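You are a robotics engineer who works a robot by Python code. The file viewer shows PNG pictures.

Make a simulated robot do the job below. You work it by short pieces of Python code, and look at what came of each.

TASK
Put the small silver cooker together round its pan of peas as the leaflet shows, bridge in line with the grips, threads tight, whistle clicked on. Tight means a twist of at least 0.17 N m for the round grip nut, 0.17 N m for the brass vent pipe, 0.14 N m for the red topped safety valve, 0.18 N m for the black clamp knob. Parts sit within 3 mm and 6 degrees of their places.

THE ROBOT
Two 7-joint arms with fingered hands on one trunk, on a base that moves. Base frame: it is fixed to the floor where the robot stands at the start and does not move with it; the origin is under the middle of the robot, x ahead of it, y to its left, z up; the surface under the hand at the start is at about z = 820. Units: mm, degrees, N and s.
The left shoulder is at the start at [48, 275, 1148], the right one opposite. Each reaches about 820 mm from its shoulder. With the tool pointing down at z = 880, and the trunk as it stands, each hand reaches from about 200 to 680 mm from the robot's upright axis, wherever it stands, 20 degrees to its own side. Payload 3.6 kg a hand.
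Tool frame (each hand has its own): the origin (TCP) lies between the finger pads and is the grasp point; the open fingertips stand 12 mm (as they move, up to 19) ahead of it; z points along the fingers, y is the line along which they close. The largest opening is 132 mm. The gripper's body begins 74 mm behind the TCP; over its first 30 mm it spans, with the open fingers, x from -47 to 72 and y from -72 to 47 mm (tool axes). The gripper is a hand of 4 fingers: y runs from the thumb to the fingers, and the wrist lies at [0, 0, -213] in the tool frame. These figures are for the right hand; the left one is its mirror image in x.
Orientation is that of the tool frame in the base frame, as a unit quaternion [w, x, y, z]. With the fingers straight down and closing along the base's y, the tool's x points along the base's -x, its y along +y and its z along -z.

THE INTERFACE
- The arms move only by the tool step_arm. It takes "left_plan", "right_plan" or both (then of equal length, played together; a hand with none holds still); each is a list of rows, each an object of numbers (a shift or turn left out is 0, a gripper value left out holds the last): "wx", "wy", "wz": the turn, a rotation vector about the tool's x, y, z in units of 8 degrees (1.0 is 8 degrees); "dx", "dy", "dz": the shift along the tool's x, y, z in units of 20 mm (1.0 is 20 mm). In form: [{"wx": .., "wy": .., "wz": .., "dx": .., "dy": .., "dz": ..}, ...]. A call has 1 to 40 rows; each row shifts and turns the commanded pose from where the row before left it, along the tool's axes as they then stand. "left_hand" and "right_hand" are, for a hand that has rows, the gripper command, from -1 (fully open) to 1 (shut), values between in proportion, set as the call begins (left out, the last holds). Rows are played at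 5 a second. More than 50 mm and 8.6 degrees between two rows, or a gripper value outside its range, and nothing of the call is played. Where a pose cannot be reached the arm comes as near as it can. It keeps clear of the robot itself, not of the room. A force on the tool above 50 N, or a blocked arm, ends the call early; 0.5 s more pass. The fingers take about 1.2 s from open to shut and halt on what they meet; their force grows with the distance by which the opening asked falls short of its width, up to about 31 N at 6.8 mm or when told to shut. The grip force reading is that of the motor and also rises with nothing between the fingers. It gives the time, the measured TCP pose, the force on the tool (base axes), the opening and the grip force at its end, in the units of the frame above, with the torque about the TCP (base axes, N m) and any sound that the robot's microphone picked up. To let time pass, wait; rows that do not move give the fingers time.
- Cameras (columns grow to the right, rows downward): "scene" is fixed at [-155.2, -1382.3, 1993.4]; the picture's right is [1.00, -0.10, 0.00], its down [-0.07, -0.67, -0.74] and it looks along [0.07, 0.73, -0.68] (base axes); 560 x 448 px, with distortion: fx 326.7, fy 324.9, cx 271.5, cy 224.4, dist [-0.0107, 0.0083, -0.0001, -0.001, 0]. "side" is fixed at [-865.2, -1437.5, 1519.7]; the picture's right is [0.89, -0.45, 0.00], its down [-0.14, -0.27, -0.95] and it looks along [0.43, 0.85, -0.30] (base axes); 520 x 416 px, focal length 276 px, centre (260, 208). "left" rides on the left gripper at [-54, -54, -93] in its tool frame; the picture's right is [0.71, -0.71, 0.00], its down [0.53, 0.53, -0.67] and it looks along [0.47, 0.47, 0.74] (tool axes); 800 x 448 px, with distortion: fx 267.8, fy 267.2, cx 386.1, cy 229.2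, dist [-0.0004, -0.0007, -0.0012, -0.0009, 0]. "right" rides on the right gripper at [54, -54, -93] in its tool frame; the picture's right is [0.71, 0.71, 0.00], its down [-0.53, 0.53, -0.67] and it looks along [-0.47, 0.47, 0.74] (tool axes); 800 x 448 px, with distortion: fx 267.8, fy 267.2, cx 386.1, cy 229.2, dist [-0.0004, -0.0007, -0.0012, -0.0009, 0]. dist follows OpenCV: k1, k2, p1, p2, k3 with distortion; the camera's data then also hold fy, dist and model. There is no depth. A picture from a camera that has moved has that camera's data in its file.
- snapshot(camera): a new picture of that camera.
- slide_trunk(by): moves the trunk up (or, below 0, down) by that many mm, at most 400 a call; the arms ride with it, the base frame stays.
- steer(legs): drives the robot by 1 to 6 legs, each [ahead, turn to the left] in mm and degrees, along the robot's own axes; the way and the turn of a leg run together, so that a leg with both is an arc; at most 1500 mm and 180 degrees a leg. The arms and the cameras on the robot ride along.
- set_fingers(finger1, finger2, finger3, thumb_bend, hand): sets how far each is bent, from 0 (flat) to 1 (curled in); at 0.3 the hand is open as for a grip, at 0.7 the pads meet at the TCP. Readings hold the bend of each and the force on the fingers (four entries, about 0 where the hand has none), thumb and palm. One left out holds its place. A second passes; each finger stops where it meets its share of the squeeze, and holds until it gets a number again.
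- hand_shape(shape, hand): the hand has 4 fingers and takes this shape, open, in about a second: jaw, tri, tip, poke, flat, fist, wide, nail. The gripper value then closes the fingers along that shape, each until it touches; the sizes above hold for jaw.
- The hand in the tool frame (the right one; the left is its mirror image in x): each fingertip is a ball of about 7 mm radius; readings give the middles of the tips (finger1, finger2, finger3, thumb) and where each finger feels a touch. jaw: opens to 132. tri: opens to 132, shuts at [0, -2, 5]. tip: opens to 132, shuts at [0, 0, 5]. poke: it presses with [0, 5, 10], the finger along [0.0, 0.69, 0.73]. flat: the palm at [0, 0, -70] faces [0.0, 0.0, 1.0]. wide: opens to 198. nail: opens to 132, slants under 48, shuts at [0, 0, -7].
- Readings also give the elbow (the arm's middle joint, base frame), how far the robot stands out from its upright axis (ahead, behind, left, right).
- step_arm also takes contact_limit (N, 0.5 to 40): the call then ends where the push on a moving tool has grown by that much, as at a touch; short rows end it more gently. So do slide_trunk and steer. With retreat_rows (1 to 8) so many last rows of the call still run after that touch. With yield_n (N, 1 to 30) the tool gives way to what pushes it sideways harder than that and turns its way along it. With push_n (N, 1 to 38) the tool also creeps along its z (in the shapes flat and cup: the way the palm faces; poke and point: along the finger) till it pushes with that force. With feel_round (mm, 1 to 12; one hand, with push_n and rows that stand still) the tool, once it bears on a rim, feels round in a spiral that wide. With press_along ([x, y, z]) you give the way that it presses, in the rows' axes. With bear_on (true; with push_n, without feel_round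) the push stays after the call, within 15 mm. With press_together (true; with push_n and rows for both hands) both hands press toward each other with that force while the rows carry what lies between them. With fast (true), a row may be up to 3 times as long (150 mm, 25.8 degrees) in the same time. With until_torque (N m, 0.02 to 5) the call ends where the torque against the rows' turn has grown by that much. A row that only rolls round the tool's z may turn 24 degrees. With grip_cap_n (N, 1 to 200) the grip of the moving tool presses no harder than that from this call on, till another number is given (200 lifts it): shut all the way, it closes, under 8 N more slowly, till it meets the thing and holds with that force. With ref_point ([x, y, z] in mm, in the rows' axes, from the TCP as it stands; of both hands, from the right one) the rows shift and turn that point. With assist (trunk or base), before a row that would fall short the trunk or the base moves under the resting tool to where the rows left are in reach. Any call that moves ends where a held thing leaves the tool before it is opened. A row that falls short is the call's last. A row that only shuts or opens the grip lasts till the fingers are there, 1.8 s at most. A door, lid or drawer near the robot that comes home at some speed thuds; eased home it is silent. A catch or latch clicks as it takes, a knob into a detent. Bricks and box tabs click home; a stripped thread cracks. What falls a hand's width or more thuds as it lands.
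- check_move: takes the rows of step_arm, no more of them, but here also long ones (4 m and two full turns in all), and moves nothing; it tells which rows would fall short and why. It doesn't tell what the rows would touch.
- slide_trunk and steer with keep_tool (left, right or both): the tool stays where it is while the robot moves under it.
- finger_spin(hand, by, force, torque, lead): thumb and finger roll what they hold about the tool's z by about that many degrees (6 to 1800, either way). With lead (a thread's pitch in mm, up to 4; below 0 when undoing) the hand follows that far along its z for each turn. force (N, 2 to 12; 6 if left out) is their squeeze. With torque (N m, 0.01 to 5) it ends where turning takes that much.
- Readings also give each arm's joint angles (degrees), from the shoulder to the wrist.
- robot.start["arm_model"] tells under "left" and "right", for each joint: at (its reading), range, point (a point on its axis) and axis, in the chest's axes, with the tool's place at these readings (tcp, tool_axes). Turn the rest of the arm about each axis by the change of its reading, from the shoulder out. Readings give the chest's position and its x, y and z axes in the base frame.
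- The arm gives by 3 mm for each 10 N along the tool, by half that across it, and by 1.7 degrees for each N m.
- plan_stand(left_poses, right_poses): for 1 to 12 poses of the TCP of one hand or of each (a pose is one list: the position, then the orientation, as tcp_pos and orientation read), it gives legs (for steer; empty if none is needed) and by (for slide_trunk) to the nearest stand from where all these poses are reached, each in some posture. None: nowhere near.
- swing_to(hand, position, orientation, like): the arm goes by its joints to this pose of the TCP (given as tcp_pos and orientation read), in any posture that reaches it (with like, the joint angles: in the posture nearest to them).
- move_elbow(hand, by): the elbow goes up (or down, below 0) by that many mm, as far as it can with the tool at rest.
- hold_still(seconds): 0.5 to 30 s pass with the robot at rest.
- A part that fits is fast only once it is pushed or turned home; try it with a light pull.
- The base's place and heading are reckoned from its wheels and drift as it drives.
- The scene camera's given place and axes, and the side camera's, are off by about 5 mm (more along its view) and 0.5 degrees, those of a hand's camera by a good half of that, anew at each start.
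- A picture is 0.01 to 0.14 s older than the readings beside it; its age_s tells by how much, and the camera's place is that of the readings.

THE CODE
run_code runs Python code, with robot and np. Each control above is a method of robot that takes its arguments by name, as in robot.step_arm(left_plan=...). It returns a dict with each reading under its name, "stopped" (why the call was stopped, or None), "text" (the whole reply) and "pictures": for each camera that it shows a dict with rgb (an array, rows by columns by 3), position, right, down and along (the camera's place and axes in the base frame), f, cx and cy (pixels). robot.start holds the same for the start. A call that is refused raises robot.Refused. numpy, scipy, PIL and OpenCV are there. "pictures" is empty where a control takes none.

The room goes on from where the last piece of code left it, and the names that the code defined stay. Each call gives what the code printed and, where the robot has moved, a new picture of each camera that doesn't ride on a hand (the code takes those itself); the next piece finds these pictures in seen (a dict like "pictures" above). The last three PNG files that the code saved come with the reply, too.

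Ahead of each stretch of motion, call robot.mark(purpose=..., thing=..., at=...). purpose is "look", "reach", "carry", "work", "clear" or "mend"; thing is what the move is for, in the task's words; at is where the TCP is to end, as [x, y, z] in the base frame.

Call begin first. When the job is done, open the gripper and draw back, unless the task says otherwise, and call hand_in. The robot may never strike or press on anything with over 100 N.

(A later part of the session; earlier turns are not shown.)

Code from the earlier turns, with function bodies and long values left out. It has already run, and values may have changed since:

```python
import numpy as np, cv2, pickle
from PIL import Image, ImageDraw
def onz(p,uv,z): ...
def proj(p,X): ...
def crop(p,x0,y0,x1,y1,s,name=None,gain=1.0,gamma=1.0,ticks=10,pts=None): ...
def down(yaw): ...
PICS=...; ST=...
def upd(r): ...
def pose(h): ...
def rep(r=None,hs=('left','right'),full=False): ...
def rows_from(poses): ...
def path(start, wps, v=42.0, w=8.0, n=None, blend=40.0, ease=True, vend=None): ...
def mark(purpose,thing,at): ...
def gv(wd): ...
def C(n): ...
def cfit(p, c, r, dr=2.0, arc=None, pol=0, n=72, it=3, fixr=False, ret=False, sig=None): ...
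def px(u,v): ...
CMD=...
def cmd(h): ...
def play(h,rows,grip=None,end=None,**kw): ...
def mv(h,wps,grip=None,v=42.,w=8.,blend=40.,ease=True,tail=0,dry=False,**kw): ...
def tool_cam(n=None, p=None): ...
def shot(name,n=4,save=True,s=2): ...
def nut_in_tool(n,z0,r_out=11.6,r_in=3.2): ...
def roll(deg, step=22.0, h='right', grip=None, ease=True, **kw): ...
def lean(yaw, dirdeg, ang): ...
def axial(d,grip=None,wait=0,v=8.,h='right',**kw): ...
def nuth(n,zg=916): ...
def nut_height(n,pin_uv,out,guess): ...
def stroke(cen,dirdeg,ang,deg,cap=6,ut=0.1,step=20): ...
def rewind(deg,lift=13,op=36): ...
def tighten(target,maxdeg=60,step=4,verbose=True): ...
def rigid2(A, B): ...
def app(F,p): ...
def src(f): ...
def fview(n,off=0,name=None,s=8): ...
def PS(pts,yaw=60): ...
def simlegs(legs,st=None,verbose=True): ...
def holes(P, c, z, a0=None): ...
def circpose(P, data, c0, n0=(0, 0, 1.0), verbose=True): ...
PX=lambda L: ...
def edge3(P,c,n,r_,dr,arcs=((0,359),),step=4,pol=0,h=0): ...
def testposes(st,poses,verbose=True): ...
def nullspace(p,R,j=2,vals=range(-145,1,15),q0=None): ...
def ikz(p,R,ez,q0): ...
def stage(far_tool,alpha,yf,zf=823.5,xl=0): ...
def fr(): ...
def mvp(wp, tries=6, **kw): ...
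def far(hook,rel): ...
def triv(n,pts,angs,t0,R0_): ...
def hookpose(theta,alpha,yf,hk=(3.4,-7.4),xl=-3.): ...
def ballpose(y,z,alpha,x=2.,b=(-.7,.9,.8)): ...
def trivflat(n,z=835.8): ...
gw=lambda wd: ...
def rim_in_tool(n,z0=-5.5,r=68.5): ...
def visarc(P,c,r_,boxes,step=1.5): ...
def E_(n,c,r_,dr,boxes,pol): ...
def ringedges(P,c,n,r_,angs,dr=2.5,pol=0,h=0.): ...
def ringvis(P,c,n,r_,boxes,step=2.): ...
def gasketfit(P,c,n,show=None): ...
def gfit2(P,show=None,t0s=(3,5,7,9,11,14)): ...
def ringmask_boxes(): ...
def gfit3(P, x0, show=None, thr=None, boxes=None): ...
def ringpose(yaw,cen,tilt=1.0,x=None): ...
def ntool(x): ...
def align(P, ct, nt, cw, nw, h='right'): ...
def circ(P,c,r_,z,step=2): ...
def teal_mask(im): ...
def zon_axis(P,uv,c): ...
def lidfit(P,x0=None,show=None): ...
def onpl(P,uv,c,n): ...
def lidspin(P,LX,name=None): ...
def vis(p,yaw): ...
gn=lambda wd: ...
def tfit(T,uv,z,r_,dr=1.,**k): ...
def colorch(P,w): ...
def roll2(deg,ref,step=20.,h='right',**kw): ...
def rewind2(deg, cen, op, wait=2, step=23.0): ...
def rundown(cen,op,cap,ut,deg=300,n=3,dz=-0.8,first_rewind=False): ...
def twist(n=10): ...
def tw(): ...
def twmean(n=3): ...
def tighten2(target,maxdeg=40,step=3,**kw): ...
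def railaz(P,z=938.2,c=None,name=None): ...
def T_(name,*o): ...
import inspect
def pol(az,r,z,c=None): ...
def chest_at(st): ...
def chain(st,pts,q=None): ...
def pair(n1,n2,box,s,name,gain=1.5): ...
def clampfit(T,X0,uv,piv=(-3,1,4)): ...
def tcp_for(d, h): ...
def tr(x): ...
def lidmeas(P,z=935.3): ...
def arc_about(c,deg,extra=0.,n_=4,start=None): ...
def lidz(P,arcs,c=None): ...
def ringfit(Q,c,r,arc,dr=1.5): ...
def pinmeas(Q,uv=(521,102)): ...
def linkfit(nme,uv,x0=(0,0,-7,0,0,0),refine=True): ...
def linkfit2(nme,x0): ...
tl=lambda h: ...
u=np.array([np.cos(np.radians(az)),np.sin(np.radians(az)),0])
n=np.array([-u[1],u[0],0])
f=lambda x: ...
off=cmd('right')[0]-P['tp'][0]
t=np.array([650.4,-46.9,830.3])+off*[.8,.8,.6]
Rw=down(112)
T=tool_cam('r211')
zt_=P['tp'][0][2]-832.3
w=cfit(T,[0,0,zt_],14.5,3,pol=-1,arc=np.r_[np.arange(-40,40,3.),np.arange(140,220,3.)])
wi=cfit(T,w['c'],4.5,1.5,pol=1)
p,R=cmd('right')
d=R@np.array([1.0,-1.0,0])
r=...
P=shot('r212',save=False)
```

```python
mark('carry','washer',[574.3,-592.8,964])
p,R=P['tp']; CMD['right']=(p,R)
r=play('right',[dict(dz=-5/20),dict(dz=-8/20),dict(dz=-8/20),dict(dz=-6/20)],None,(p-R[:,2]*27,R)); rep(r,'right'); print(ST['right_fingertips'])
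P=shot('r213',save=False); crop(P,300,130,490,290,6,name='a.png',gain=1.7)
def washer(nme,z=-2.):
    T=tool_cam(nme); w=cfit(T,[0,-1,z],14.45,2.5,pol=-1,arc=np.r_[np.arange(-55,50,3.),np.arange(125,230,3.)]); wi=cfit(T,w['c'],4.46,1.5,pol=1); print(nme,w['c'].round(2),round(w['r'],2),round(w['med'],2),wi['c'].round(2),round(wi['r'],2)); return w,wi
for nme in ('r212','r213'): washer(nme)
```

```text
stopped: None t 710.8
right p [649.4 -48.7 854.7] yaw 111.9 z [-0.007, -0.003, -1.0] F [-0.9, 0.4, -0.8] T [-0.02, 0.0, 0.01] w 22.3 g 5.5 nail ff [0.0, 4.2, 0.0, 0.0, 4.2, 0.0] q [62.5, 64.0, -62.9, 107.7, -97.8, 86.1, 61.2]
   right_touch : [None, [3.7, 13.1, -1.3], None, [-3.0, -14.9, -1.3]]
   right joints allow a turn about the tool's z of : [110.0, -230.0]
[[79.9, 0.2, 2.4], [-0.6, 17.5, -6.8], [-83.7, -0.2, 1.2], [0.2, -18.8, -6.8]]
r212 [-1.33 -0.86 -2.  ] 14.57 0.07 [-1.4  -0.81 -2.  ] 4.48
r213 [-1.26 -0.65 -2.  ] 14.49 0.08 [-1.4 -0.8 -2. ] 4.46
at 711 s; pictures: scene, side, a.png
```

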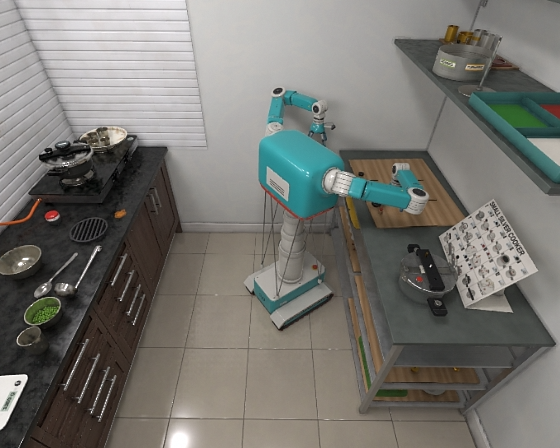

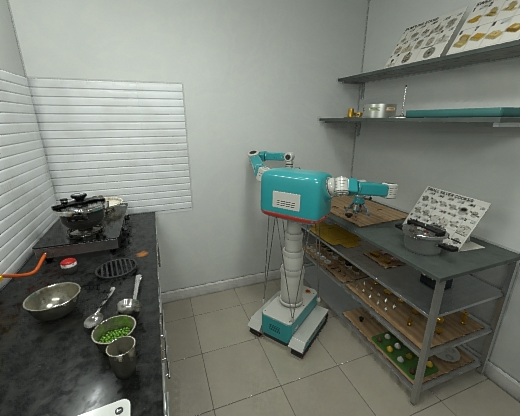

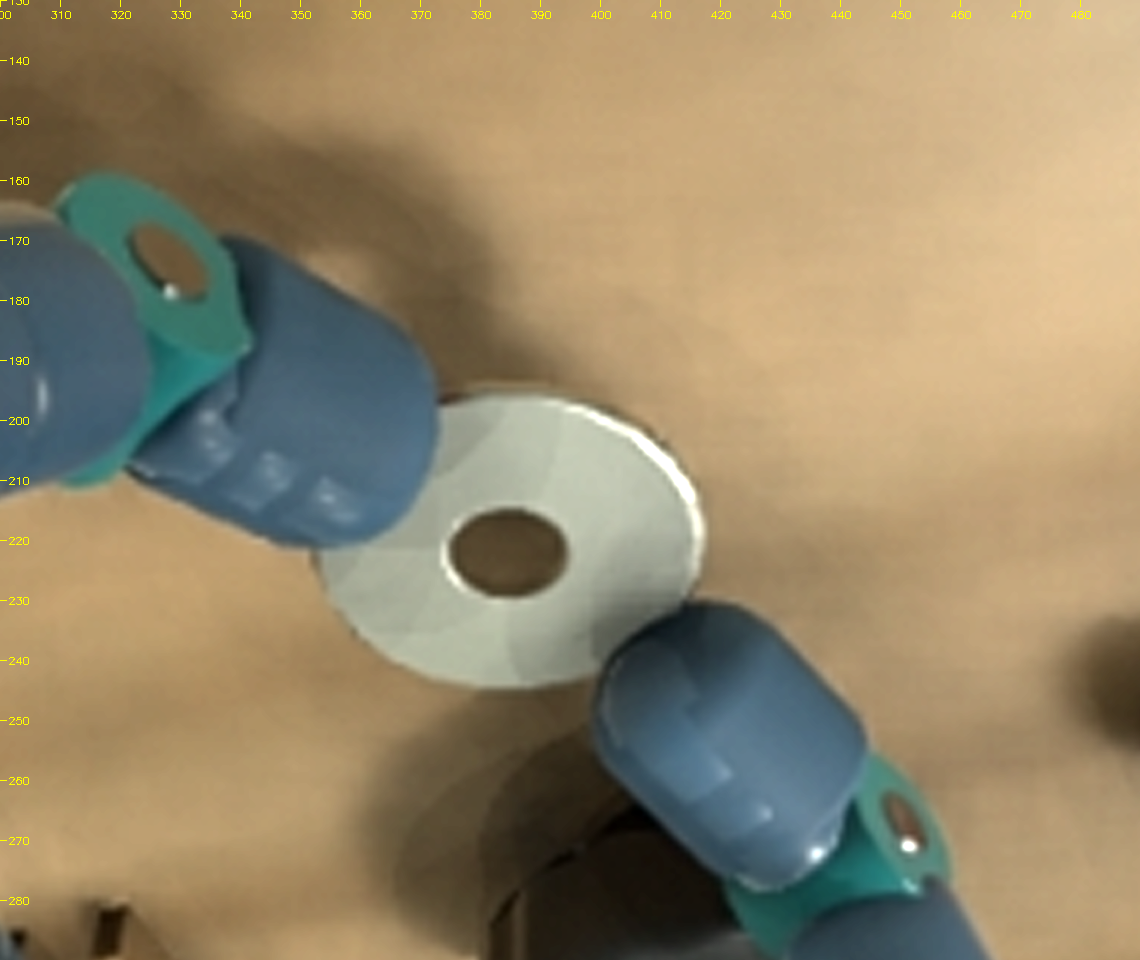

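```python
SC=np.array([574.3,-592.8,935.1]); Rw=down(127); wt=np.array([-1.4,-.8,0])
p,R=cmd('right')
hov=SC+[0,0,61]-Rw@wt
wps=[(p+[0,-20,50],down(113)),([625,-400,1008],down(122)),(hov,Rw)]
print(robot.check_move(right_plan=rows_from(path(cmd('right'),wps,v=38,blend=[30,90])))['text'][:100])
r=mv('right',wps,v=38,blend=[30,90]); rep(r,'right')
P=shot('r214'); print(P['tp'][0],cmd('right')[0]); washer('r214');
```

```text
every row is in reach
right fingertips at the last pose, as now bent (base frame): [[623.0, -660.0, 
   -> off target by [-2.3 -2.3 -3. ] [-0.2  -0.15 -0.34]
stopped: None t 714.9
right p [ 572.2 -596.7  993.1] yaw 126.7 z [0.003, -0.004, -1.0] F [-0.3, 0.6, -0.7] T [0.01, 0.03, -0.01] w 22.5 g 4.5 nail ff [0.0, 3.9, 0.1, 0.0, 4.0, 0.1] q [56.5, 137.7, -91.6, 88.1, -54.4, 70.2, -53.4]
   right_touch : [None, [1.7, 13.4, 0.1], None, [-2.5, -15.6, -1.4]]
   right joints allow a turn about the tool's z of : [270.0, -120.0]
[ 573.77 -596.48  992.95] [ 574.5 -594.4  996.1]
r214 [-0.52 -1.67 -2.  ] 14.34 0.17 [-0.52 -1.49 -2.  ] 5.05
at 715 s; pictures: scene, side, r214.png
```

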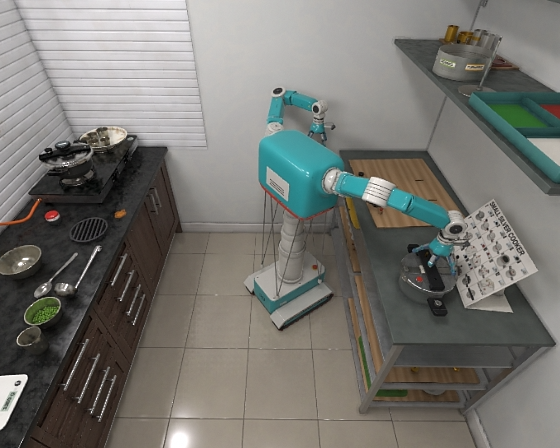

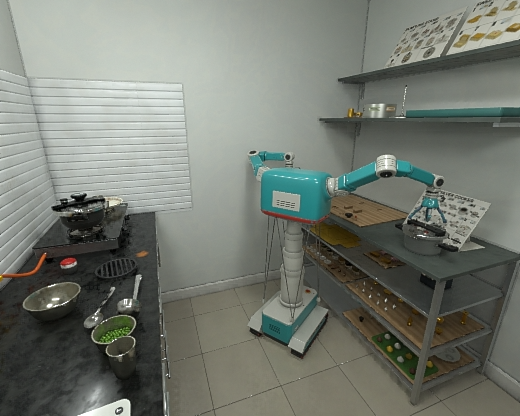

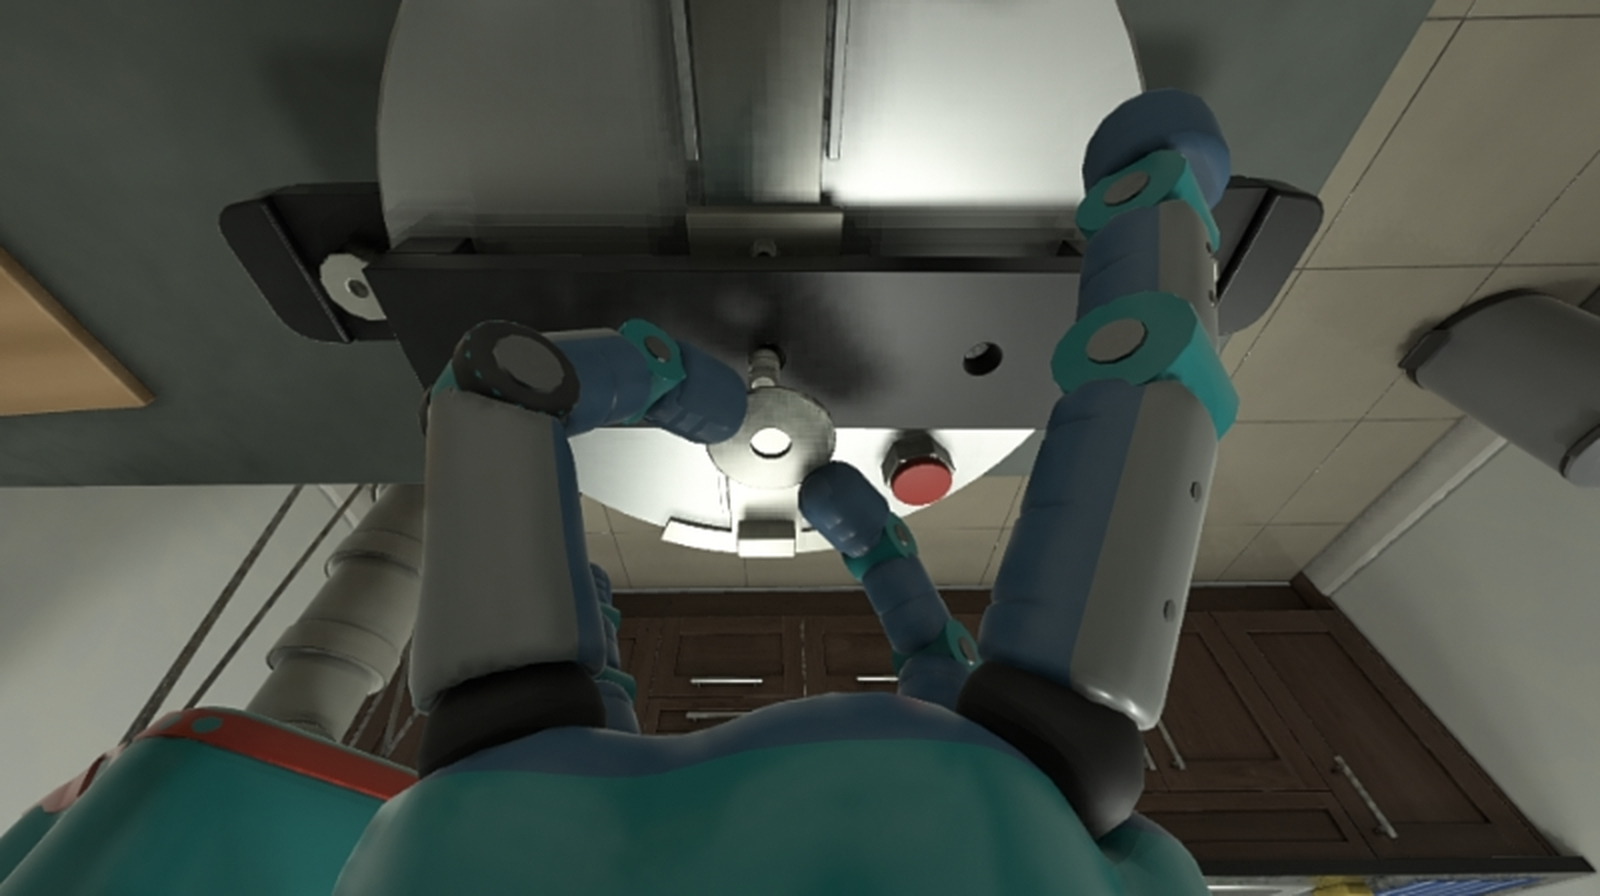

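```python
p,R=P['tp']
crop(P,340,160,430,255,12,name='a.png',gain=1.2)
A5=np.r_[np.arange(28,62,1.),np.arange(300,318,1.),np.arange(122,142,1.),np.arange(226,240,1.)]
o=lidz(P,A5,SC); print(o); c=o['c']
print('stud foot',cfit(P,c+[0,0,22.7],4.05,1.5,arc=(290,410),fixr=True,pol=-1))
print('pin hole',cfit(P,onz(P,px(982,358),c[2]+22.7),5,1.5,pol=1))
print('near nut',cfit(P,onz(P,px(357,288),c[2]-23),11.6,2,arc=(-10,150)))
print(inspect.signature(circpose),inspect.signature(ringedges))
```

```text
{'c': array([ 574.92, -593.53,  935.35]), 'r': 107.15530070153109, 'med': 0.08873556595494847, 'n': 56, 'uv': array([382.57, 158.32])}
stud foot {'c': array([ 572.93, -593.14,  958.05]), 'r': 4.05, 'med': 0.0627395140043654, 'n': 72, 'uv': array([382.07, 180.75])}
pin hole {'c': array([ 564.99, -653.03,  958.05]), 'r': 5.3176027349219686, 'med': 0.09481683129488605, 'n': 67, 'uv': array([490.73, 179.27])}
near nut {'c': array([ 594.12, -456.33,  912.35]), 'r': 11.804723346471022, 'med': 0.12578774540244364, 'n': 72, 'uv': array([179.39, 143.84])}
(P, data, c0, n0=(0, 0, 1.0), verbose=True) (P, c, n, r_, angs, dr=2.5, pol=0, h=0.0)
at 715 s; pictures: a.png
```

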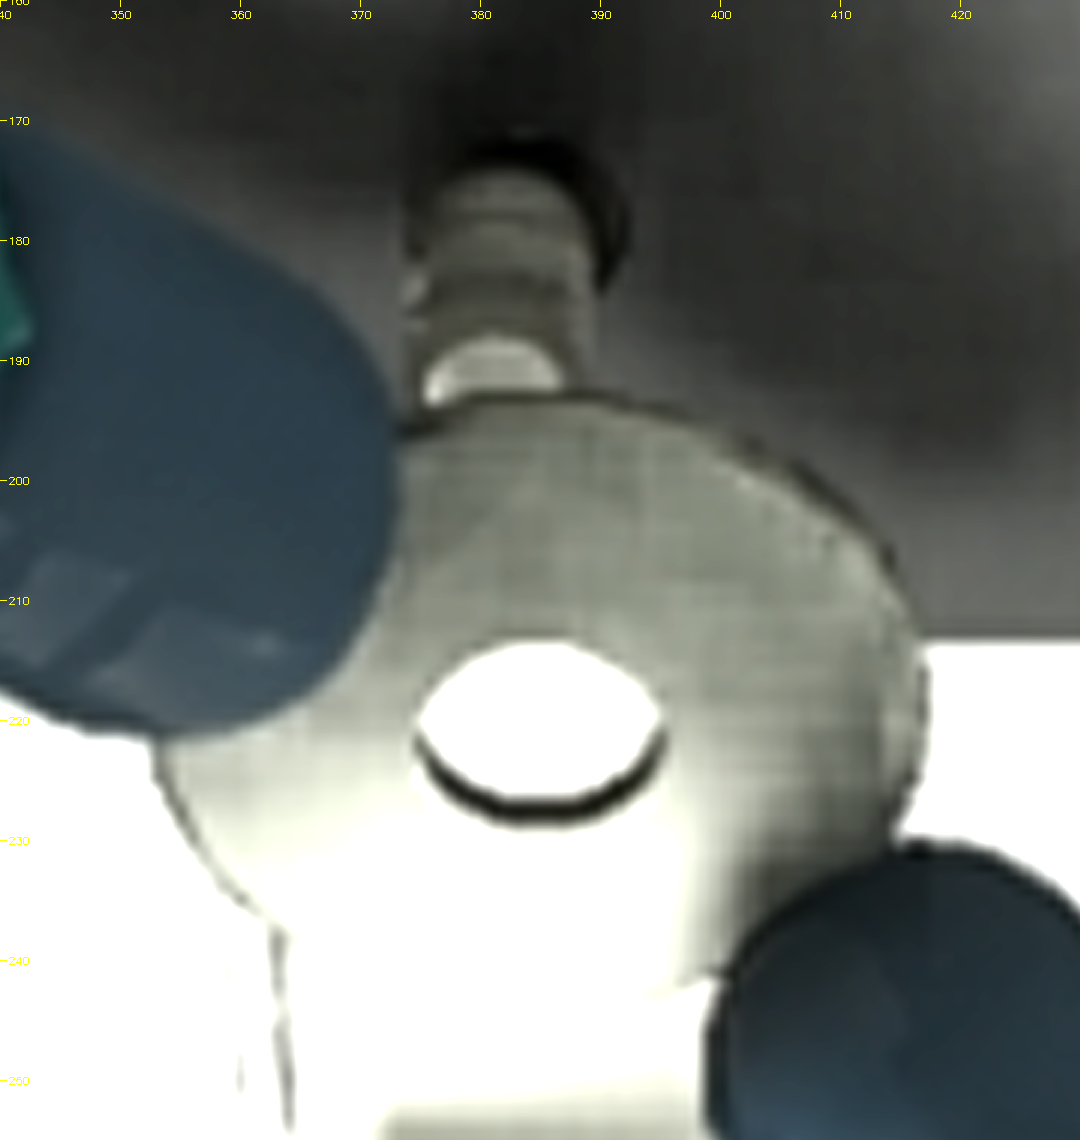

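```python
T=tool_cam('r214')
for z in (-2,-1,0): print(z,onz(T,(385.0,221.2),z),np.linalg.norm(onz(T,(353,221.5),z)-onz(T,(417.5,219.5),z)).round(2))
st_=cfit(P,onz(P,(381.2,192.6),c[2]+36.2),2.9,1.,arc=(270,430),pol=-1); print(st_)
for h in (35.5,36.2,37): print(h,onz(P,st_['uv'],c[2]+h))
print(zon_axis(P,st_['uv'],c))
rl=[onz(P,px(*q_),c[2]+3) for q_ in [(688,159),(698,159),(828,158),(838,158)]]; print([(((x-c)@u).round(2),((x-c)@n).round(2)) for x in rl])
print('bridge edges',[(((x-c)@u).round(2),((x-c)@n).round(2)) for x in [onz(P,px(*q_),c[2]+22.7) for q_ in [(500,270),(1000,272),(620,428),(1000,429)]]])
```

```text
-2 [-0.85 -1.19 -2.  ] 29.06
-1 [-1.46 -0.6  -1.  ] 29.37
0 [-2.07 -0.01  0.  ] 29.69
{'c': array([ 573.85, -592.96,  971.55]), 'r': 3.019832564717907, 'med': 0.05796811874610408, 'n': 72, 'uv': array([381.17, 193.12])}
35.5 [ 573.38 -592.88  970.85]
36.2 [ 573.85 -592.96  971.55]
37 [ 574.38 -593.06  972.35]
(np.float64(973.3), np.float64(0.73))
[(np.float64(44.23), np.float64(18.64)), (np.float64(44.22), np.float64(16.16)), (np.float64(44.33), np.float64(-16.12)), (np.float64(44.32), np.float64(-18.61))]
bridge edges [(np.float64(24.37), np.float64(64.75)), (np.float64(23.38), np.float64(-58.42)), (np.float64(-25.34), np.float64(44.96)), (np.float64(-26.32), np.float64(-72.28))]
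at 715 s; pictures: none, as the robot has not moved
```

```python
pc,Rc=cmd('right'); off=pc-p
t=np.array([573.9,-593.1,0])-R@np.array([-1.15,-.9,0])+off*[1,1,0]; zo=off[2]
print(t-pc)
r=mv('right',[(t+[0,0,984+zo],Rc),(t+[0,0,976+zo],Rc)],v=6,blend=3); rep(r,'right')
P=shot('r215',save=False); print(P['tp'][0]); crop(P,340,160,430,255,10,name='a.png',gain=1.2)
```

```text
[   0.1     1.92 -996.1 ]
   -> off target by [ 0.9  -2.32 -4.36] [-0.15 -0.05 -0.34]
stopped: None t 715.9
right p [ 575.5 -594.8  974.8] yaw 126.7 z [0.001, -0.003, -1.0] F [0.0, 0.2, -1.3] T [-0.03, 0.02, 0.01] w 22.5 g 4.6 nail ff [0.0, 4.0, 0.0, 0.0, 4.0, 0.1] q [56.3, 136.7, -93.8, 89.3, -54.4, 67.0, -52.9]
   right_touch : [None, [0.8, 13.1, -1.3], None, [-1.5, -14.8, -1.2]]
   right joints allow a turn about the tool's z of : [270.0, -120.0]
[ 576.19 -594.17  975.13]
at 716 s; pictures: scene, side, a.png
```

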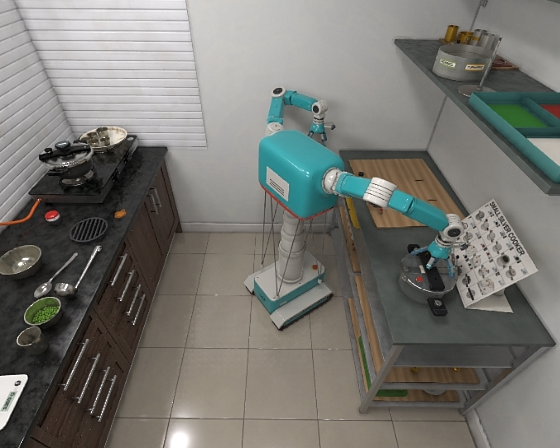

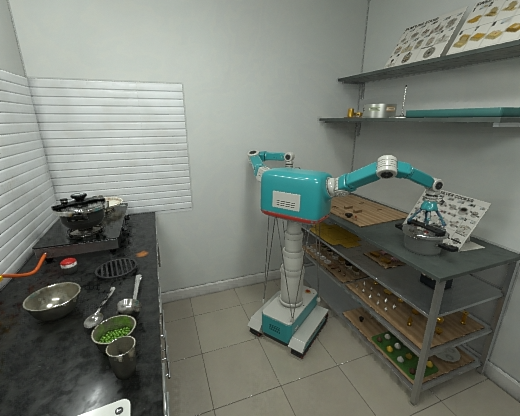

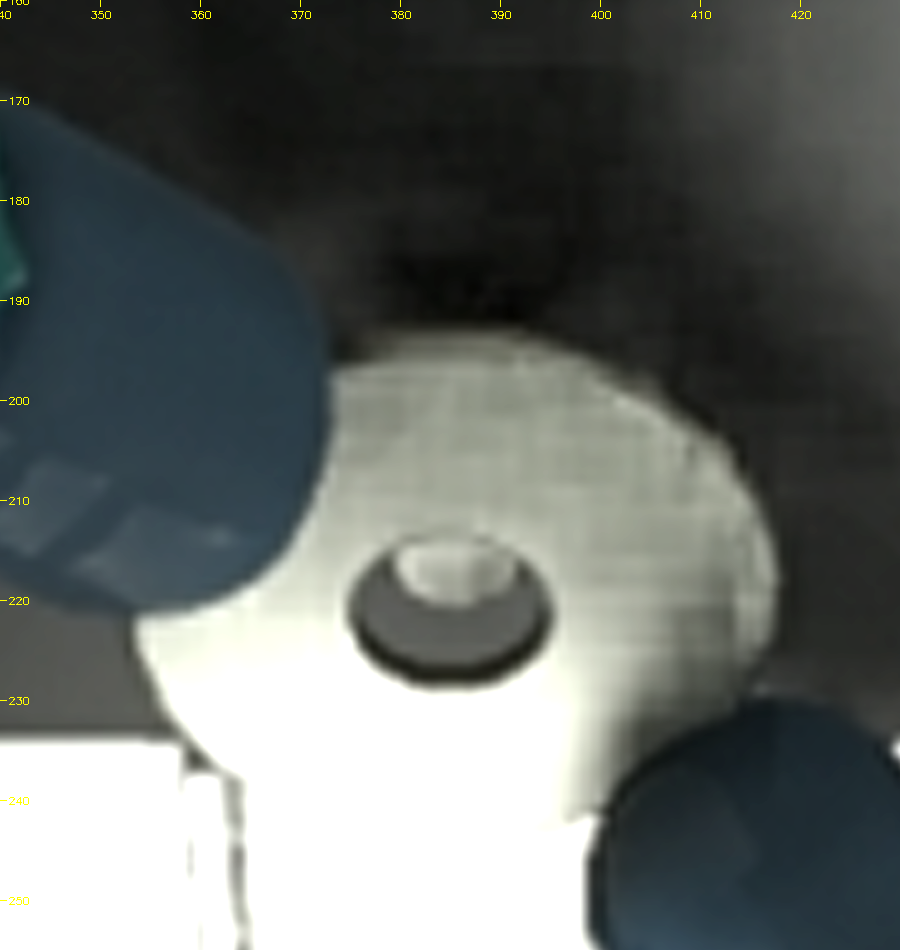

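```python
T=tool_cam('r215'); p,R=P['tp']
s_=onz(T,(385.6,215.7),p[2]-971.5); print(s_, p+R@s_)
d=R@np.array([s_[0]+1.15,s_[1]+.9,0])*.8; print(d)
pc,Rc=cmd('right')
if np.linalg.norm(d)<2.5:
    r=mv('right',[(pc+d+[0,0,-1],Rc),(pc+d+[0,0,-14.5],Rc)],v=2.5,blend=.5,contact_limit=2.5); rep(r,'right')
    P=shot('r216',save=False); print(P['tp'][0]); crop(P,320,150,450,275,8,name='a.png',gain=1.2)
```

```text
[-1.66 -0.04  3.63] [ 575.24 -592.83  971.49]
[-0.79 -0.09 -0.  ]
   -> off target by [ 1.19 -1.73 -3.46] [ 0.05 -0.15  0.02]
stopped: None t 717.7
right p [ 575.  -594.3  961.2] yaw 127.0 z [0.003, 0.001, -1.0] F [-0.4, 0.3, -0.4] T [-0.05, -0.03, 0.0] w 22.5 g 5.2 nail ff [0.0, 4.1, 0.0, 0.0, 4.1, 0.0] q [56.4, 135.8, -96.0, 89.7, -54.0, 64.6, -53.6]
   right_touch : [None, [0.7, 13.6, -0.9], None, [-1.1, -15.0, -1.3]]
   right joints allow a turn about the tool's z of : [280.0, -120.0]
[ 574.54 -594.26  960.58]
at 718 s; pictures: scene, side, a.png
```

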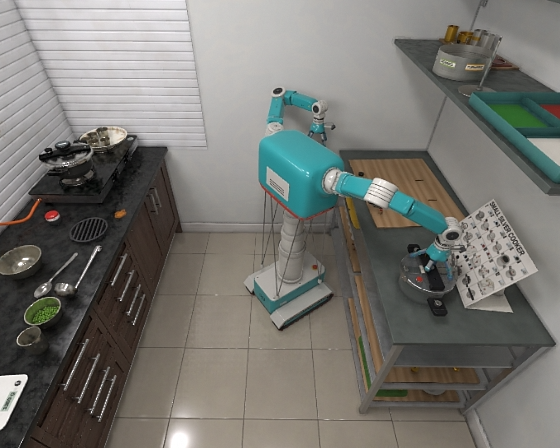

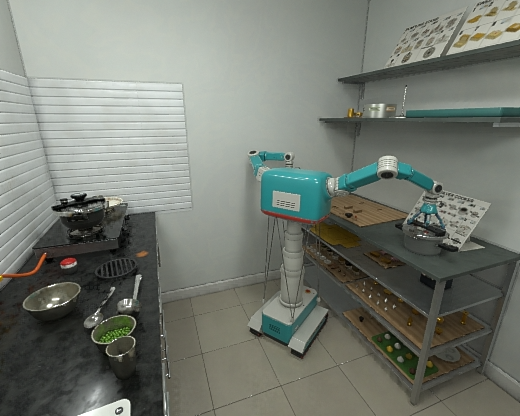

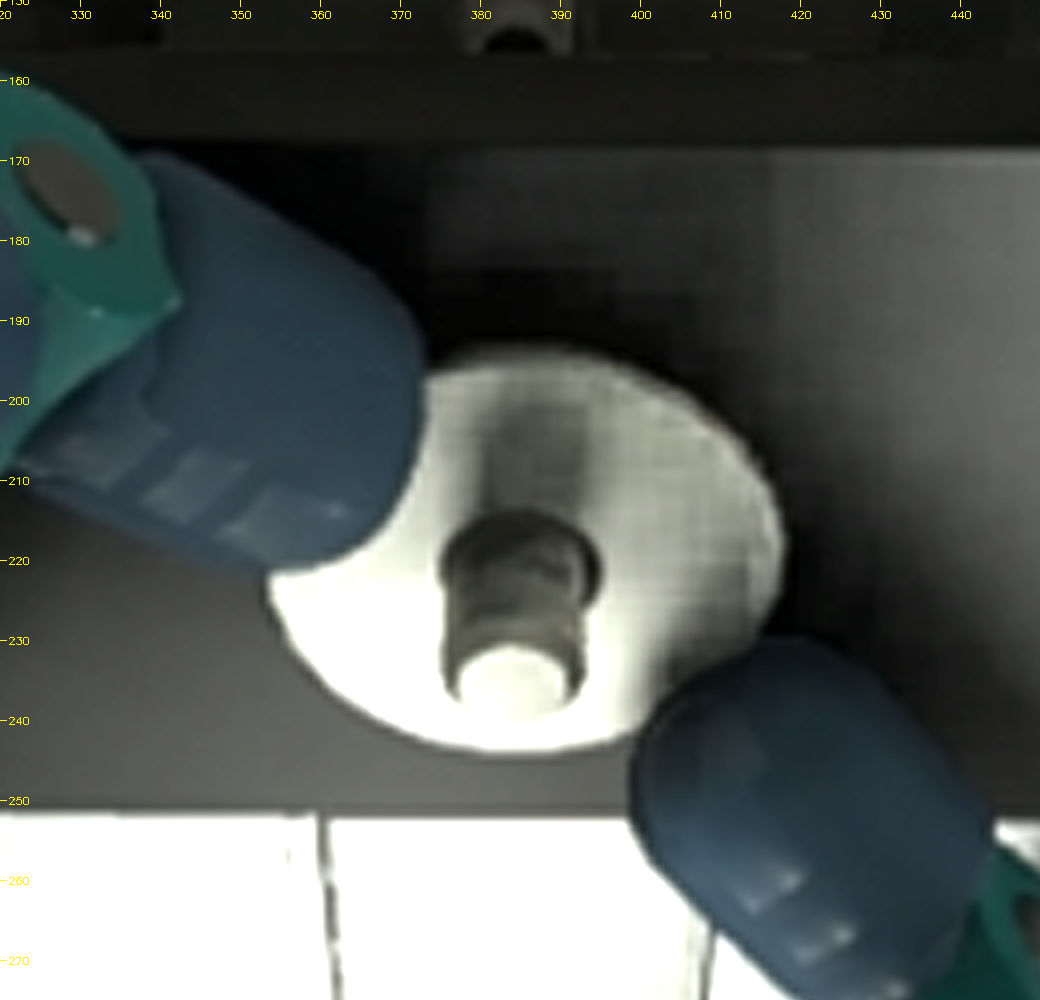

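```python
p,R=cmd('right')
mark('clear','washer',p+[5,15,52])
ps=[(p,R)]*4+path((p,R),[(p+[0,0,32],R),(p+[6,18,54],down(136))],v=22,blend=10)[1:]
r=play('right',rows_from(ps),gv(37),ps[-1],grip_cap_n=10); rep(r,'right')
P=shot('r217')
```

```text
stopped: None t 720.3
right p [ 577.  -576.  1014.2] yaw 136.1 z [0.006, -0.002, -1.0] F [0.3, 0.6, -0.8] T [0.01, 0.04, 0.0] w 36.7 g 0.0 nail ff [0.0, 0.1, 0.0, 0.1, 0.1, 0.1] q [56.0, 139.1, -86.3, 90.8, -55.3, 73.4, -58.7]
   right joints allow a turn about the tool's z of : [260.0, -120.0]
at 720 s; pictures: scene, side, r217.png
```

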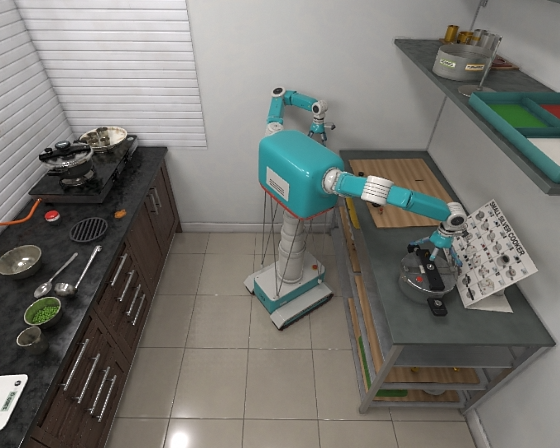

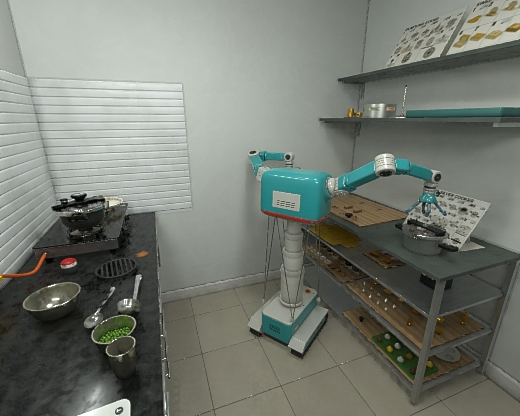

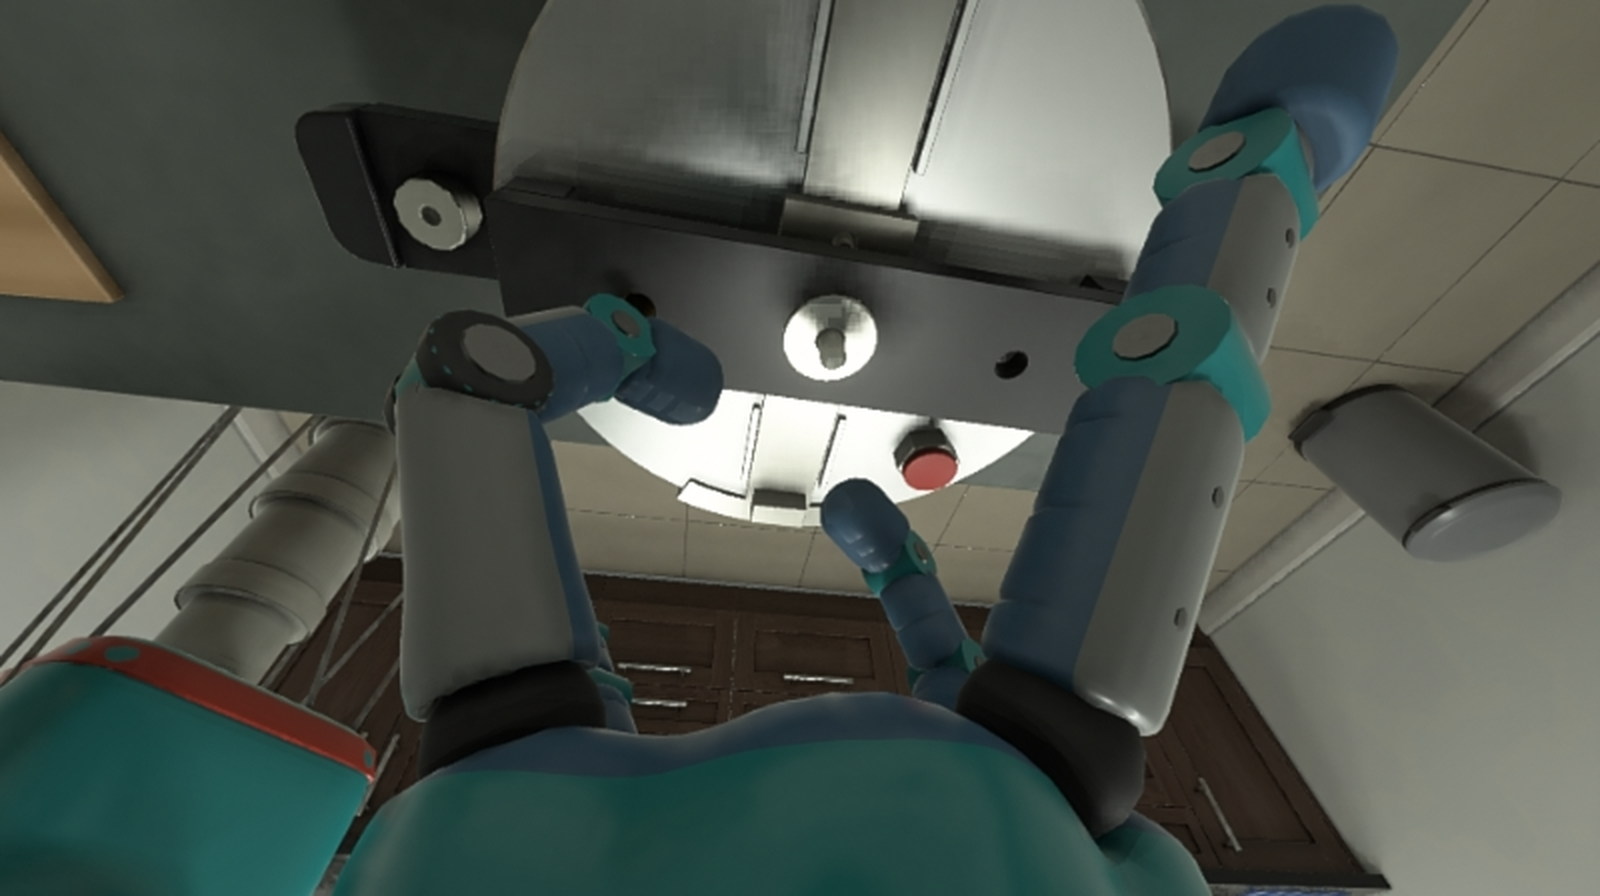

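```python
import inspect
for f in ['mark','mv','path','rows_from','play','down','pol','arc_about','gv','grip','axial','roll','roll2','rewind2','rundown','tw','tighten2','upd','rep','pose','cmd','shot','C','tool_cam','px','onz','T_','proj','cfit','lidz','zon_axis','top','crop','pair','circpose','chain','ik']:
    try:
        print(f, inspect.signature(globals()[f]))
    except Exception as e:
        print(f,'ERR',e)
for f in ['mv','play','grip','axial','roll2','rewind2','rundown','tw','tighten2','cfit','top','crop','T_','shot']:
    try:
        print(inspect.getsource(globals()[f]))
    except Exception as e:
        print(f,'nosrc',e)
print(pose('right'), cmd('right'))
```

```text
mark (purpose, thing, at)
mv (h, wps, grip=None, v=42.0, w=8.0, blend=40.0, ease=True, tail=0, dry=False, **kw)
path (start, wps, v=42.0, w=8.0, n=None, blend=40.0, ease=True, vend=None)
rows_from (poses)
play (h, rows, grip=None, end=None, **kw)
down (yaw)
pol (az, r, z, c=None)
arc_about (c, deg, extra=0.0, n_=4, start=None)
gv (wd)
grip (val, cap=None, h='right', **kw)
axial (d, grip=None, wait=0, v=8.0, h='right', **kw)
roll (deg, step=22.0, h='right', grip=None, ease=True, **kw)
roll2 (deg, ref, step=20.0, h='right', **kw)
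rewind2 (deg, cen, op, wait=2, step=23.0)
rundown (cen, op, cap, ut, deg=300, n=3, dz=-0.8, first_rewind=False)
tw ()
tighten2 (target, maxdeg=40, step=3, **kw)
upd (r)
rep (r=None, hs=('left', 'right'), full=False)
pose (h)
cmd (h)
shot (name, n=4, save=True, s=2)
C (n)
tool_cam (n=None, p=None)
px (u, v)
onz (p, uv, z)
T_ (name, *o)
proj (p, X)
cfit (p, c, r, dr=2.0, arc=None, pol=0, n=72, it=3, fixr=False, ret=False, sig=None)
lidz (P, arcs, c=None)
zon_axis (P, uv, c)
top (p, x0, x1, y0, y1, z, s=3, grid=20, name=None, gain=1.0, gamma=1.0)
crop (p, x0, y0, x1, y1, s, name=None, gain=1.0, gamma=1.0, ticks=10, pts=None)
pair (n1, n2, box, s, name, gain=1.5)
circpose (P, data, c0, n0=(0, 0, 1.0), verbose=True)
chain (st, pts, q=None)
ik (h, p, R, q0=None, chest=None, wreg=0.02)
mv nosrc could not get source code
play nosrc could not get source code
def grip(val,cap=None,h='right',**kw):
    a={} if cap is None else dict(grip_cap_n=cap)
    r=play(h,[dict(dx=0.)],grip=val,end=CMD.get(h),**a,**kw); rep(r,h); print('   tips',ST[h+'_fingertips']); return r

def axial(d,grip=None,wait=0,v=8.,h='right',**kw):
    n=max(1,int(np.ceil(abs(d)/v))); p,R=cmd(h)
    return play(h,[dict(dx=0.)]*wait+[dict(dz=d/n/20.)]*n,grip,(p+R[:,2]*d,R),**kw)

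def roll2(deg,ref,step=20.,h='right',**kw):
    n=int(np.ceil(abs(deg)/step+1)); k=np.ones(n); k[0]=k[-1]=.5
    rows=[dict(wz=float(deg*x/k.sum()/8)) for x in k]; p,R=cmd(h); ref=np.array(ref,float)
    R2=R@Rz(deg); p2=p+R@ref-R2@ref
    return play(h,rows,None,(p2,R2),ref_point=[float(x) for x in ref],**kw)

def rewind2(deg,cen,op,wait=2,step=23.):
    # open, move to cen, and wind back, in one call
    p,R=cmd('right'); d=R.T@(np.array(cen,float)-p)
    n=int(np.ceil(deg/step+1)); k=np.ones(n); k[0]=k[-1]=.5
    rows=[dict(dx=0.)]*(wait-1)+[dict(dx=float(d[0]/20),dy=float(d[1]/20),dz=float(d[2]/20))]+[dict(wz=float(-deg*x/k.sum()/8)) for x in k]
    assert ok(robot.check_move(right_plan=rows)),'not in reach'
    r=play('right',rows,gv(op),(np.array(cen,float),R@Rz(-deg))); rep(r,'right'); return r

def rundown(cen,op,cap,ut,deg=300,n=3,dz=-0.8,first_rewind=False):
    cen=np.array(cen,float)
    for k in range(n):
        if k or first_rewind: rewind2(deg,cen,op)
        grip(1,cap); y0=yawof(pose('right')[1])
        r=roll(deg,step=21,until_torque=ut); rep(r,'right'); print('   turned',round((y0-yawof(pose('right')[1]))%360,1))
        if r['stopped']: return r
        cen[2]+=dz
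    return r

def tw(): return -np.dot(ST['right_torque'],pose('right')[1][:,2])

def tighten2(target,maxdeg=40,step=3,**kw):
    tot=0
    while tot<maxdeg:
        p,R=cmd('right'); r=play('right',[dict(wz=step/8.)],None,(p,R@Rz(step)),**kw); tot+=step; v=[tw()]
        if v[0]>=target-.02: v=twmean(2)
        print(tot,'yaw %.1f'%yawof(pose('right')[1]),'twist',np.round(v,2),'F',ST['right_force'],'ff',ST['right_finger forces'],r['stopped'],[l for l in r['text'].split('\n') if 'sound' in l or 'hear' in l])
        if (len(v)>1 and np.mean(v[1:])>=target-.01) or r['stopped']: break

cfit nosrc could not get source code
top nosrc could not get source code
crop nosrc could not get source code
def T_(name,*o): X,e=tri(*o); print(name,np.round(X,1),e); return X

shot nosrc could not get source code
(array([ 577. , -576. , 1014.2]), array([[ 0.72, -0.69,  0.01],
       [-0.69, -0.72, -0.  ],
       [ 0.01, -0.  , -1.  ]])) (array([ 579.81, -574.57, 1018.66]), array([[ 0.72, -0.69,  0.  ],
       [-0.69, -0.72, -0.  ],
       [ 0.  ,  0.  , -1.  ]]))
at 720 s; pictures: none, as the robot has not moved
```

```python
from PIL import Image
S=robot.snapshot(camera='scene')['pictures']['scene']
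Image.fromarray(S['rgb']).resize((1120,896),Image.BICUBIC).save('v_scene.png')
crop(S,330,130,470,250,7,name='v_scene_c.png')
P=shot('r218')
print(ST.keys())
print(ST['right_joints'] if 'right_joints' in ST else [k for k in ST if 'joint' in k])
```

```text
dict_keys(['stopped', 'text', 'time_s', 'left_tcp_pos', 'left_orientation', 'left_force', 'left_torque', 'left_width', 'left_grip_force', 'left_shape', 'left_bend', 'left_finger forces', 'left_fingertips', 'left_joint angles', 'left_elbow', 'right_tcp_pos', 'right_orientation', 'right_force', 'right_torque', 'right_width', 'right_grip_force', 'right_shape', 'right_bend', 'right_finger forces', 'right_fingertips', 'right_joint angles', 'right_elbow', 'trunk travel left (down, up)', 'robot x, y, heading', 'stands out', 'chest position', 'chest axes', 'pictures', 'arm_model', 'right hand out of reach, approached as far as the arm can', "right joints allow a turn about the tool's z of", "left joints allow a turn about the tool's z of", 'left_mean force', 'right_mean force', 'right_touch', 'stopped in row 8 (right hand)', 'stopped in row 9 (right hand)', 'stopped in row 10 (right hand)', 'fingers rolled', 'strokes', 'stopped in row 5 (right hand)', 'stopped in row 11 (right hand)', 'stopped in row 15 (right hand)', 'taken', 'stopped in row 2 (right hand)', 'stopped in row 3 (right hand)', 'stopped in row 4 (right hand)', 'stopped in row 6 (right hand)', 'stopped in row 7 (right hand)', 'stopped in row 14 (right hand)'])
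['left_joint angles', 'right_joint angles', "right joints allow a turn about the tool's z of", "left joints allow a turn about the tool's z of"]
at 720 s; pictures: v_scene.png, v_scene_c.png, r218.png
```

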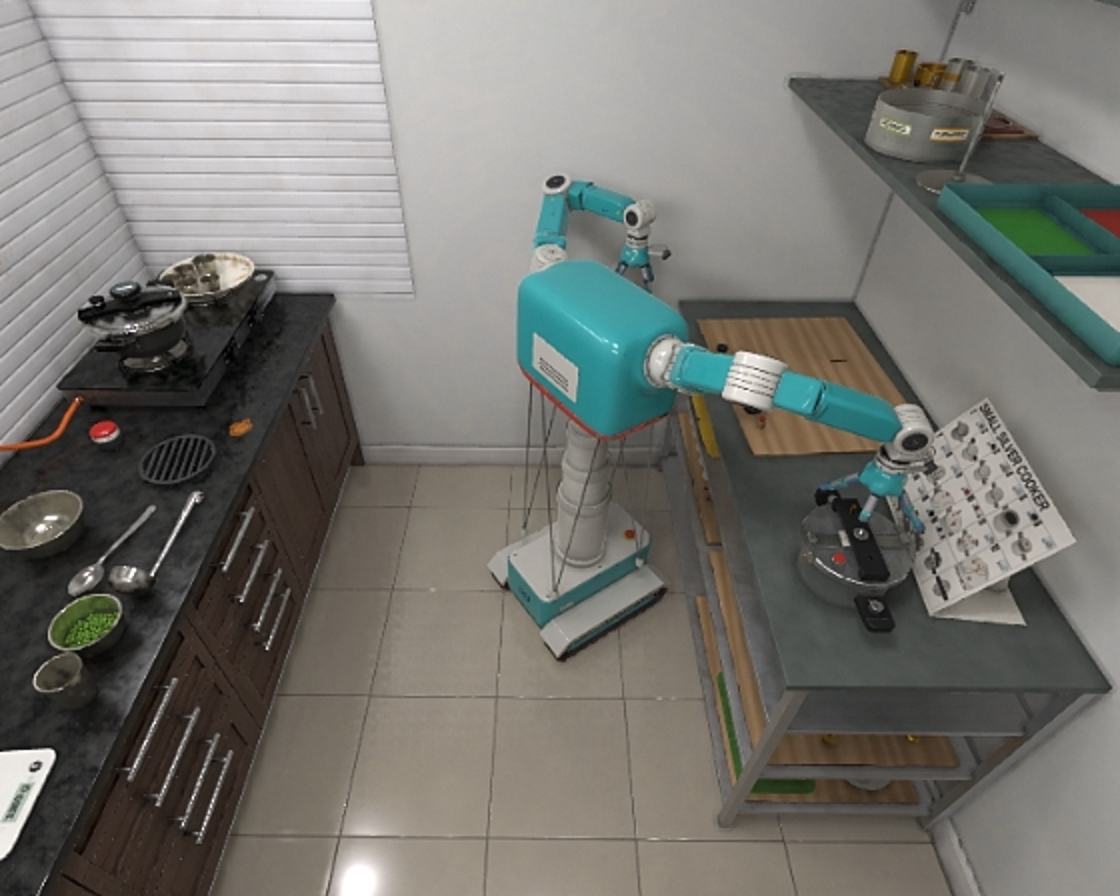

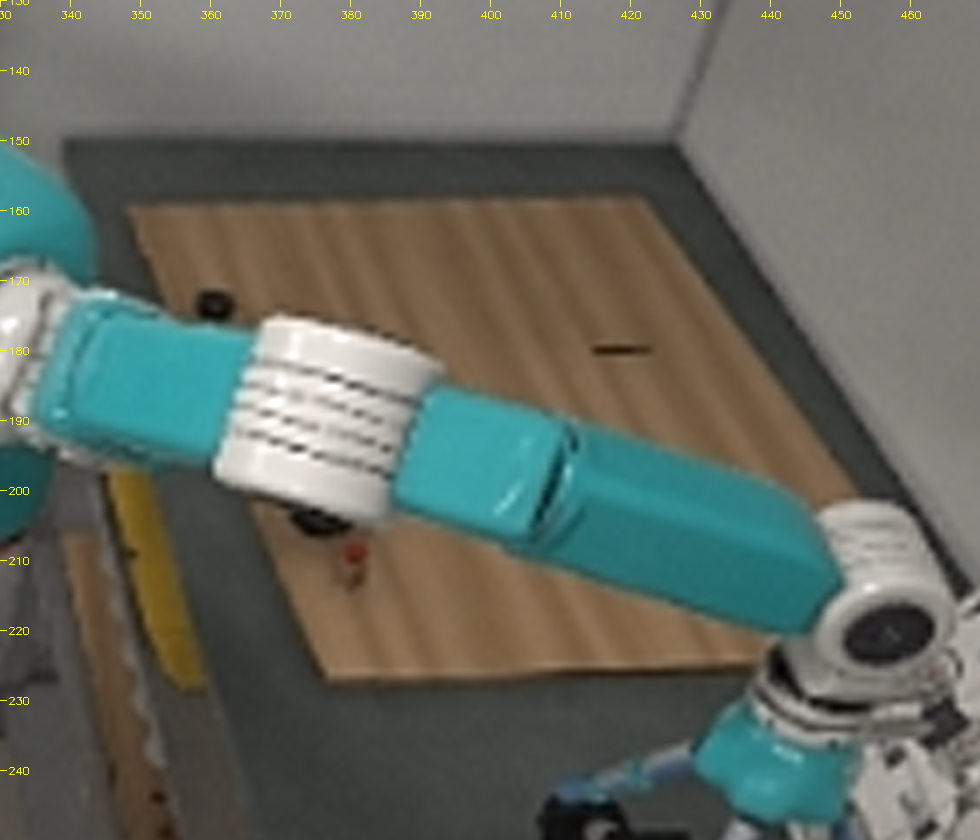

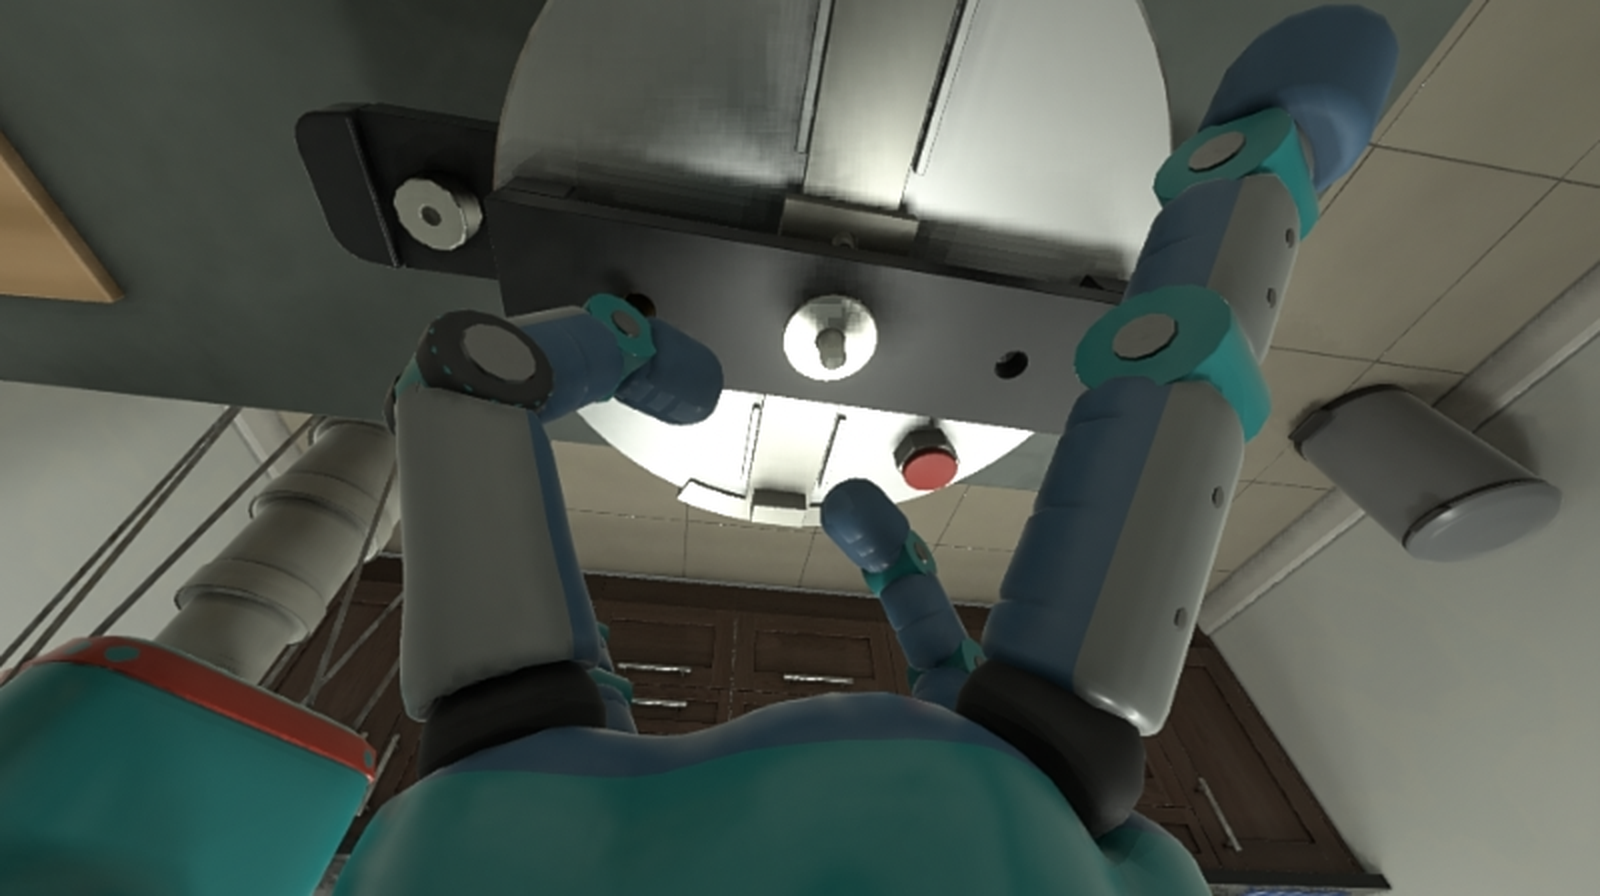

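```python
print(ST['right_joint angles'], ST['chest position'])
p0,R0=cmd('right')
wps=[(np.array([612,-400,1006.]),down(165)),(np.array([600,-160,960.]),down(212)),(np.array([571,-42,905.]),down(231))]
r=mv('right',wps,dry=True)
print(r if not isinstance(r,dict) else r.get('text'))
```

```text
[56.0, 139.1, -86.3, 90.8, -55.3, 73.4, -58.7] [131.2, 8.9, 1121.6]
31 rows right hand would fall short: row 21, 22, 24, 25, 26, 27, 28, 29, 30, 31 (row 21: joint 7 at its end (1 is at the shoulder); short by 12.0 mm and 6.0 degrees; another posture of the arm reaches the last pose; with assist the robot looks for a place from which the rows are in reach)
right fingertips at the last pose, as now bent (base frame): [[477.0, -55.0, 910.0], [568.0, -19.0, 909.0], [662.0, -32.0, 908.0], [574.0, -68.0, 909.0]]
None
at 720 s; pictures: scene, side
```

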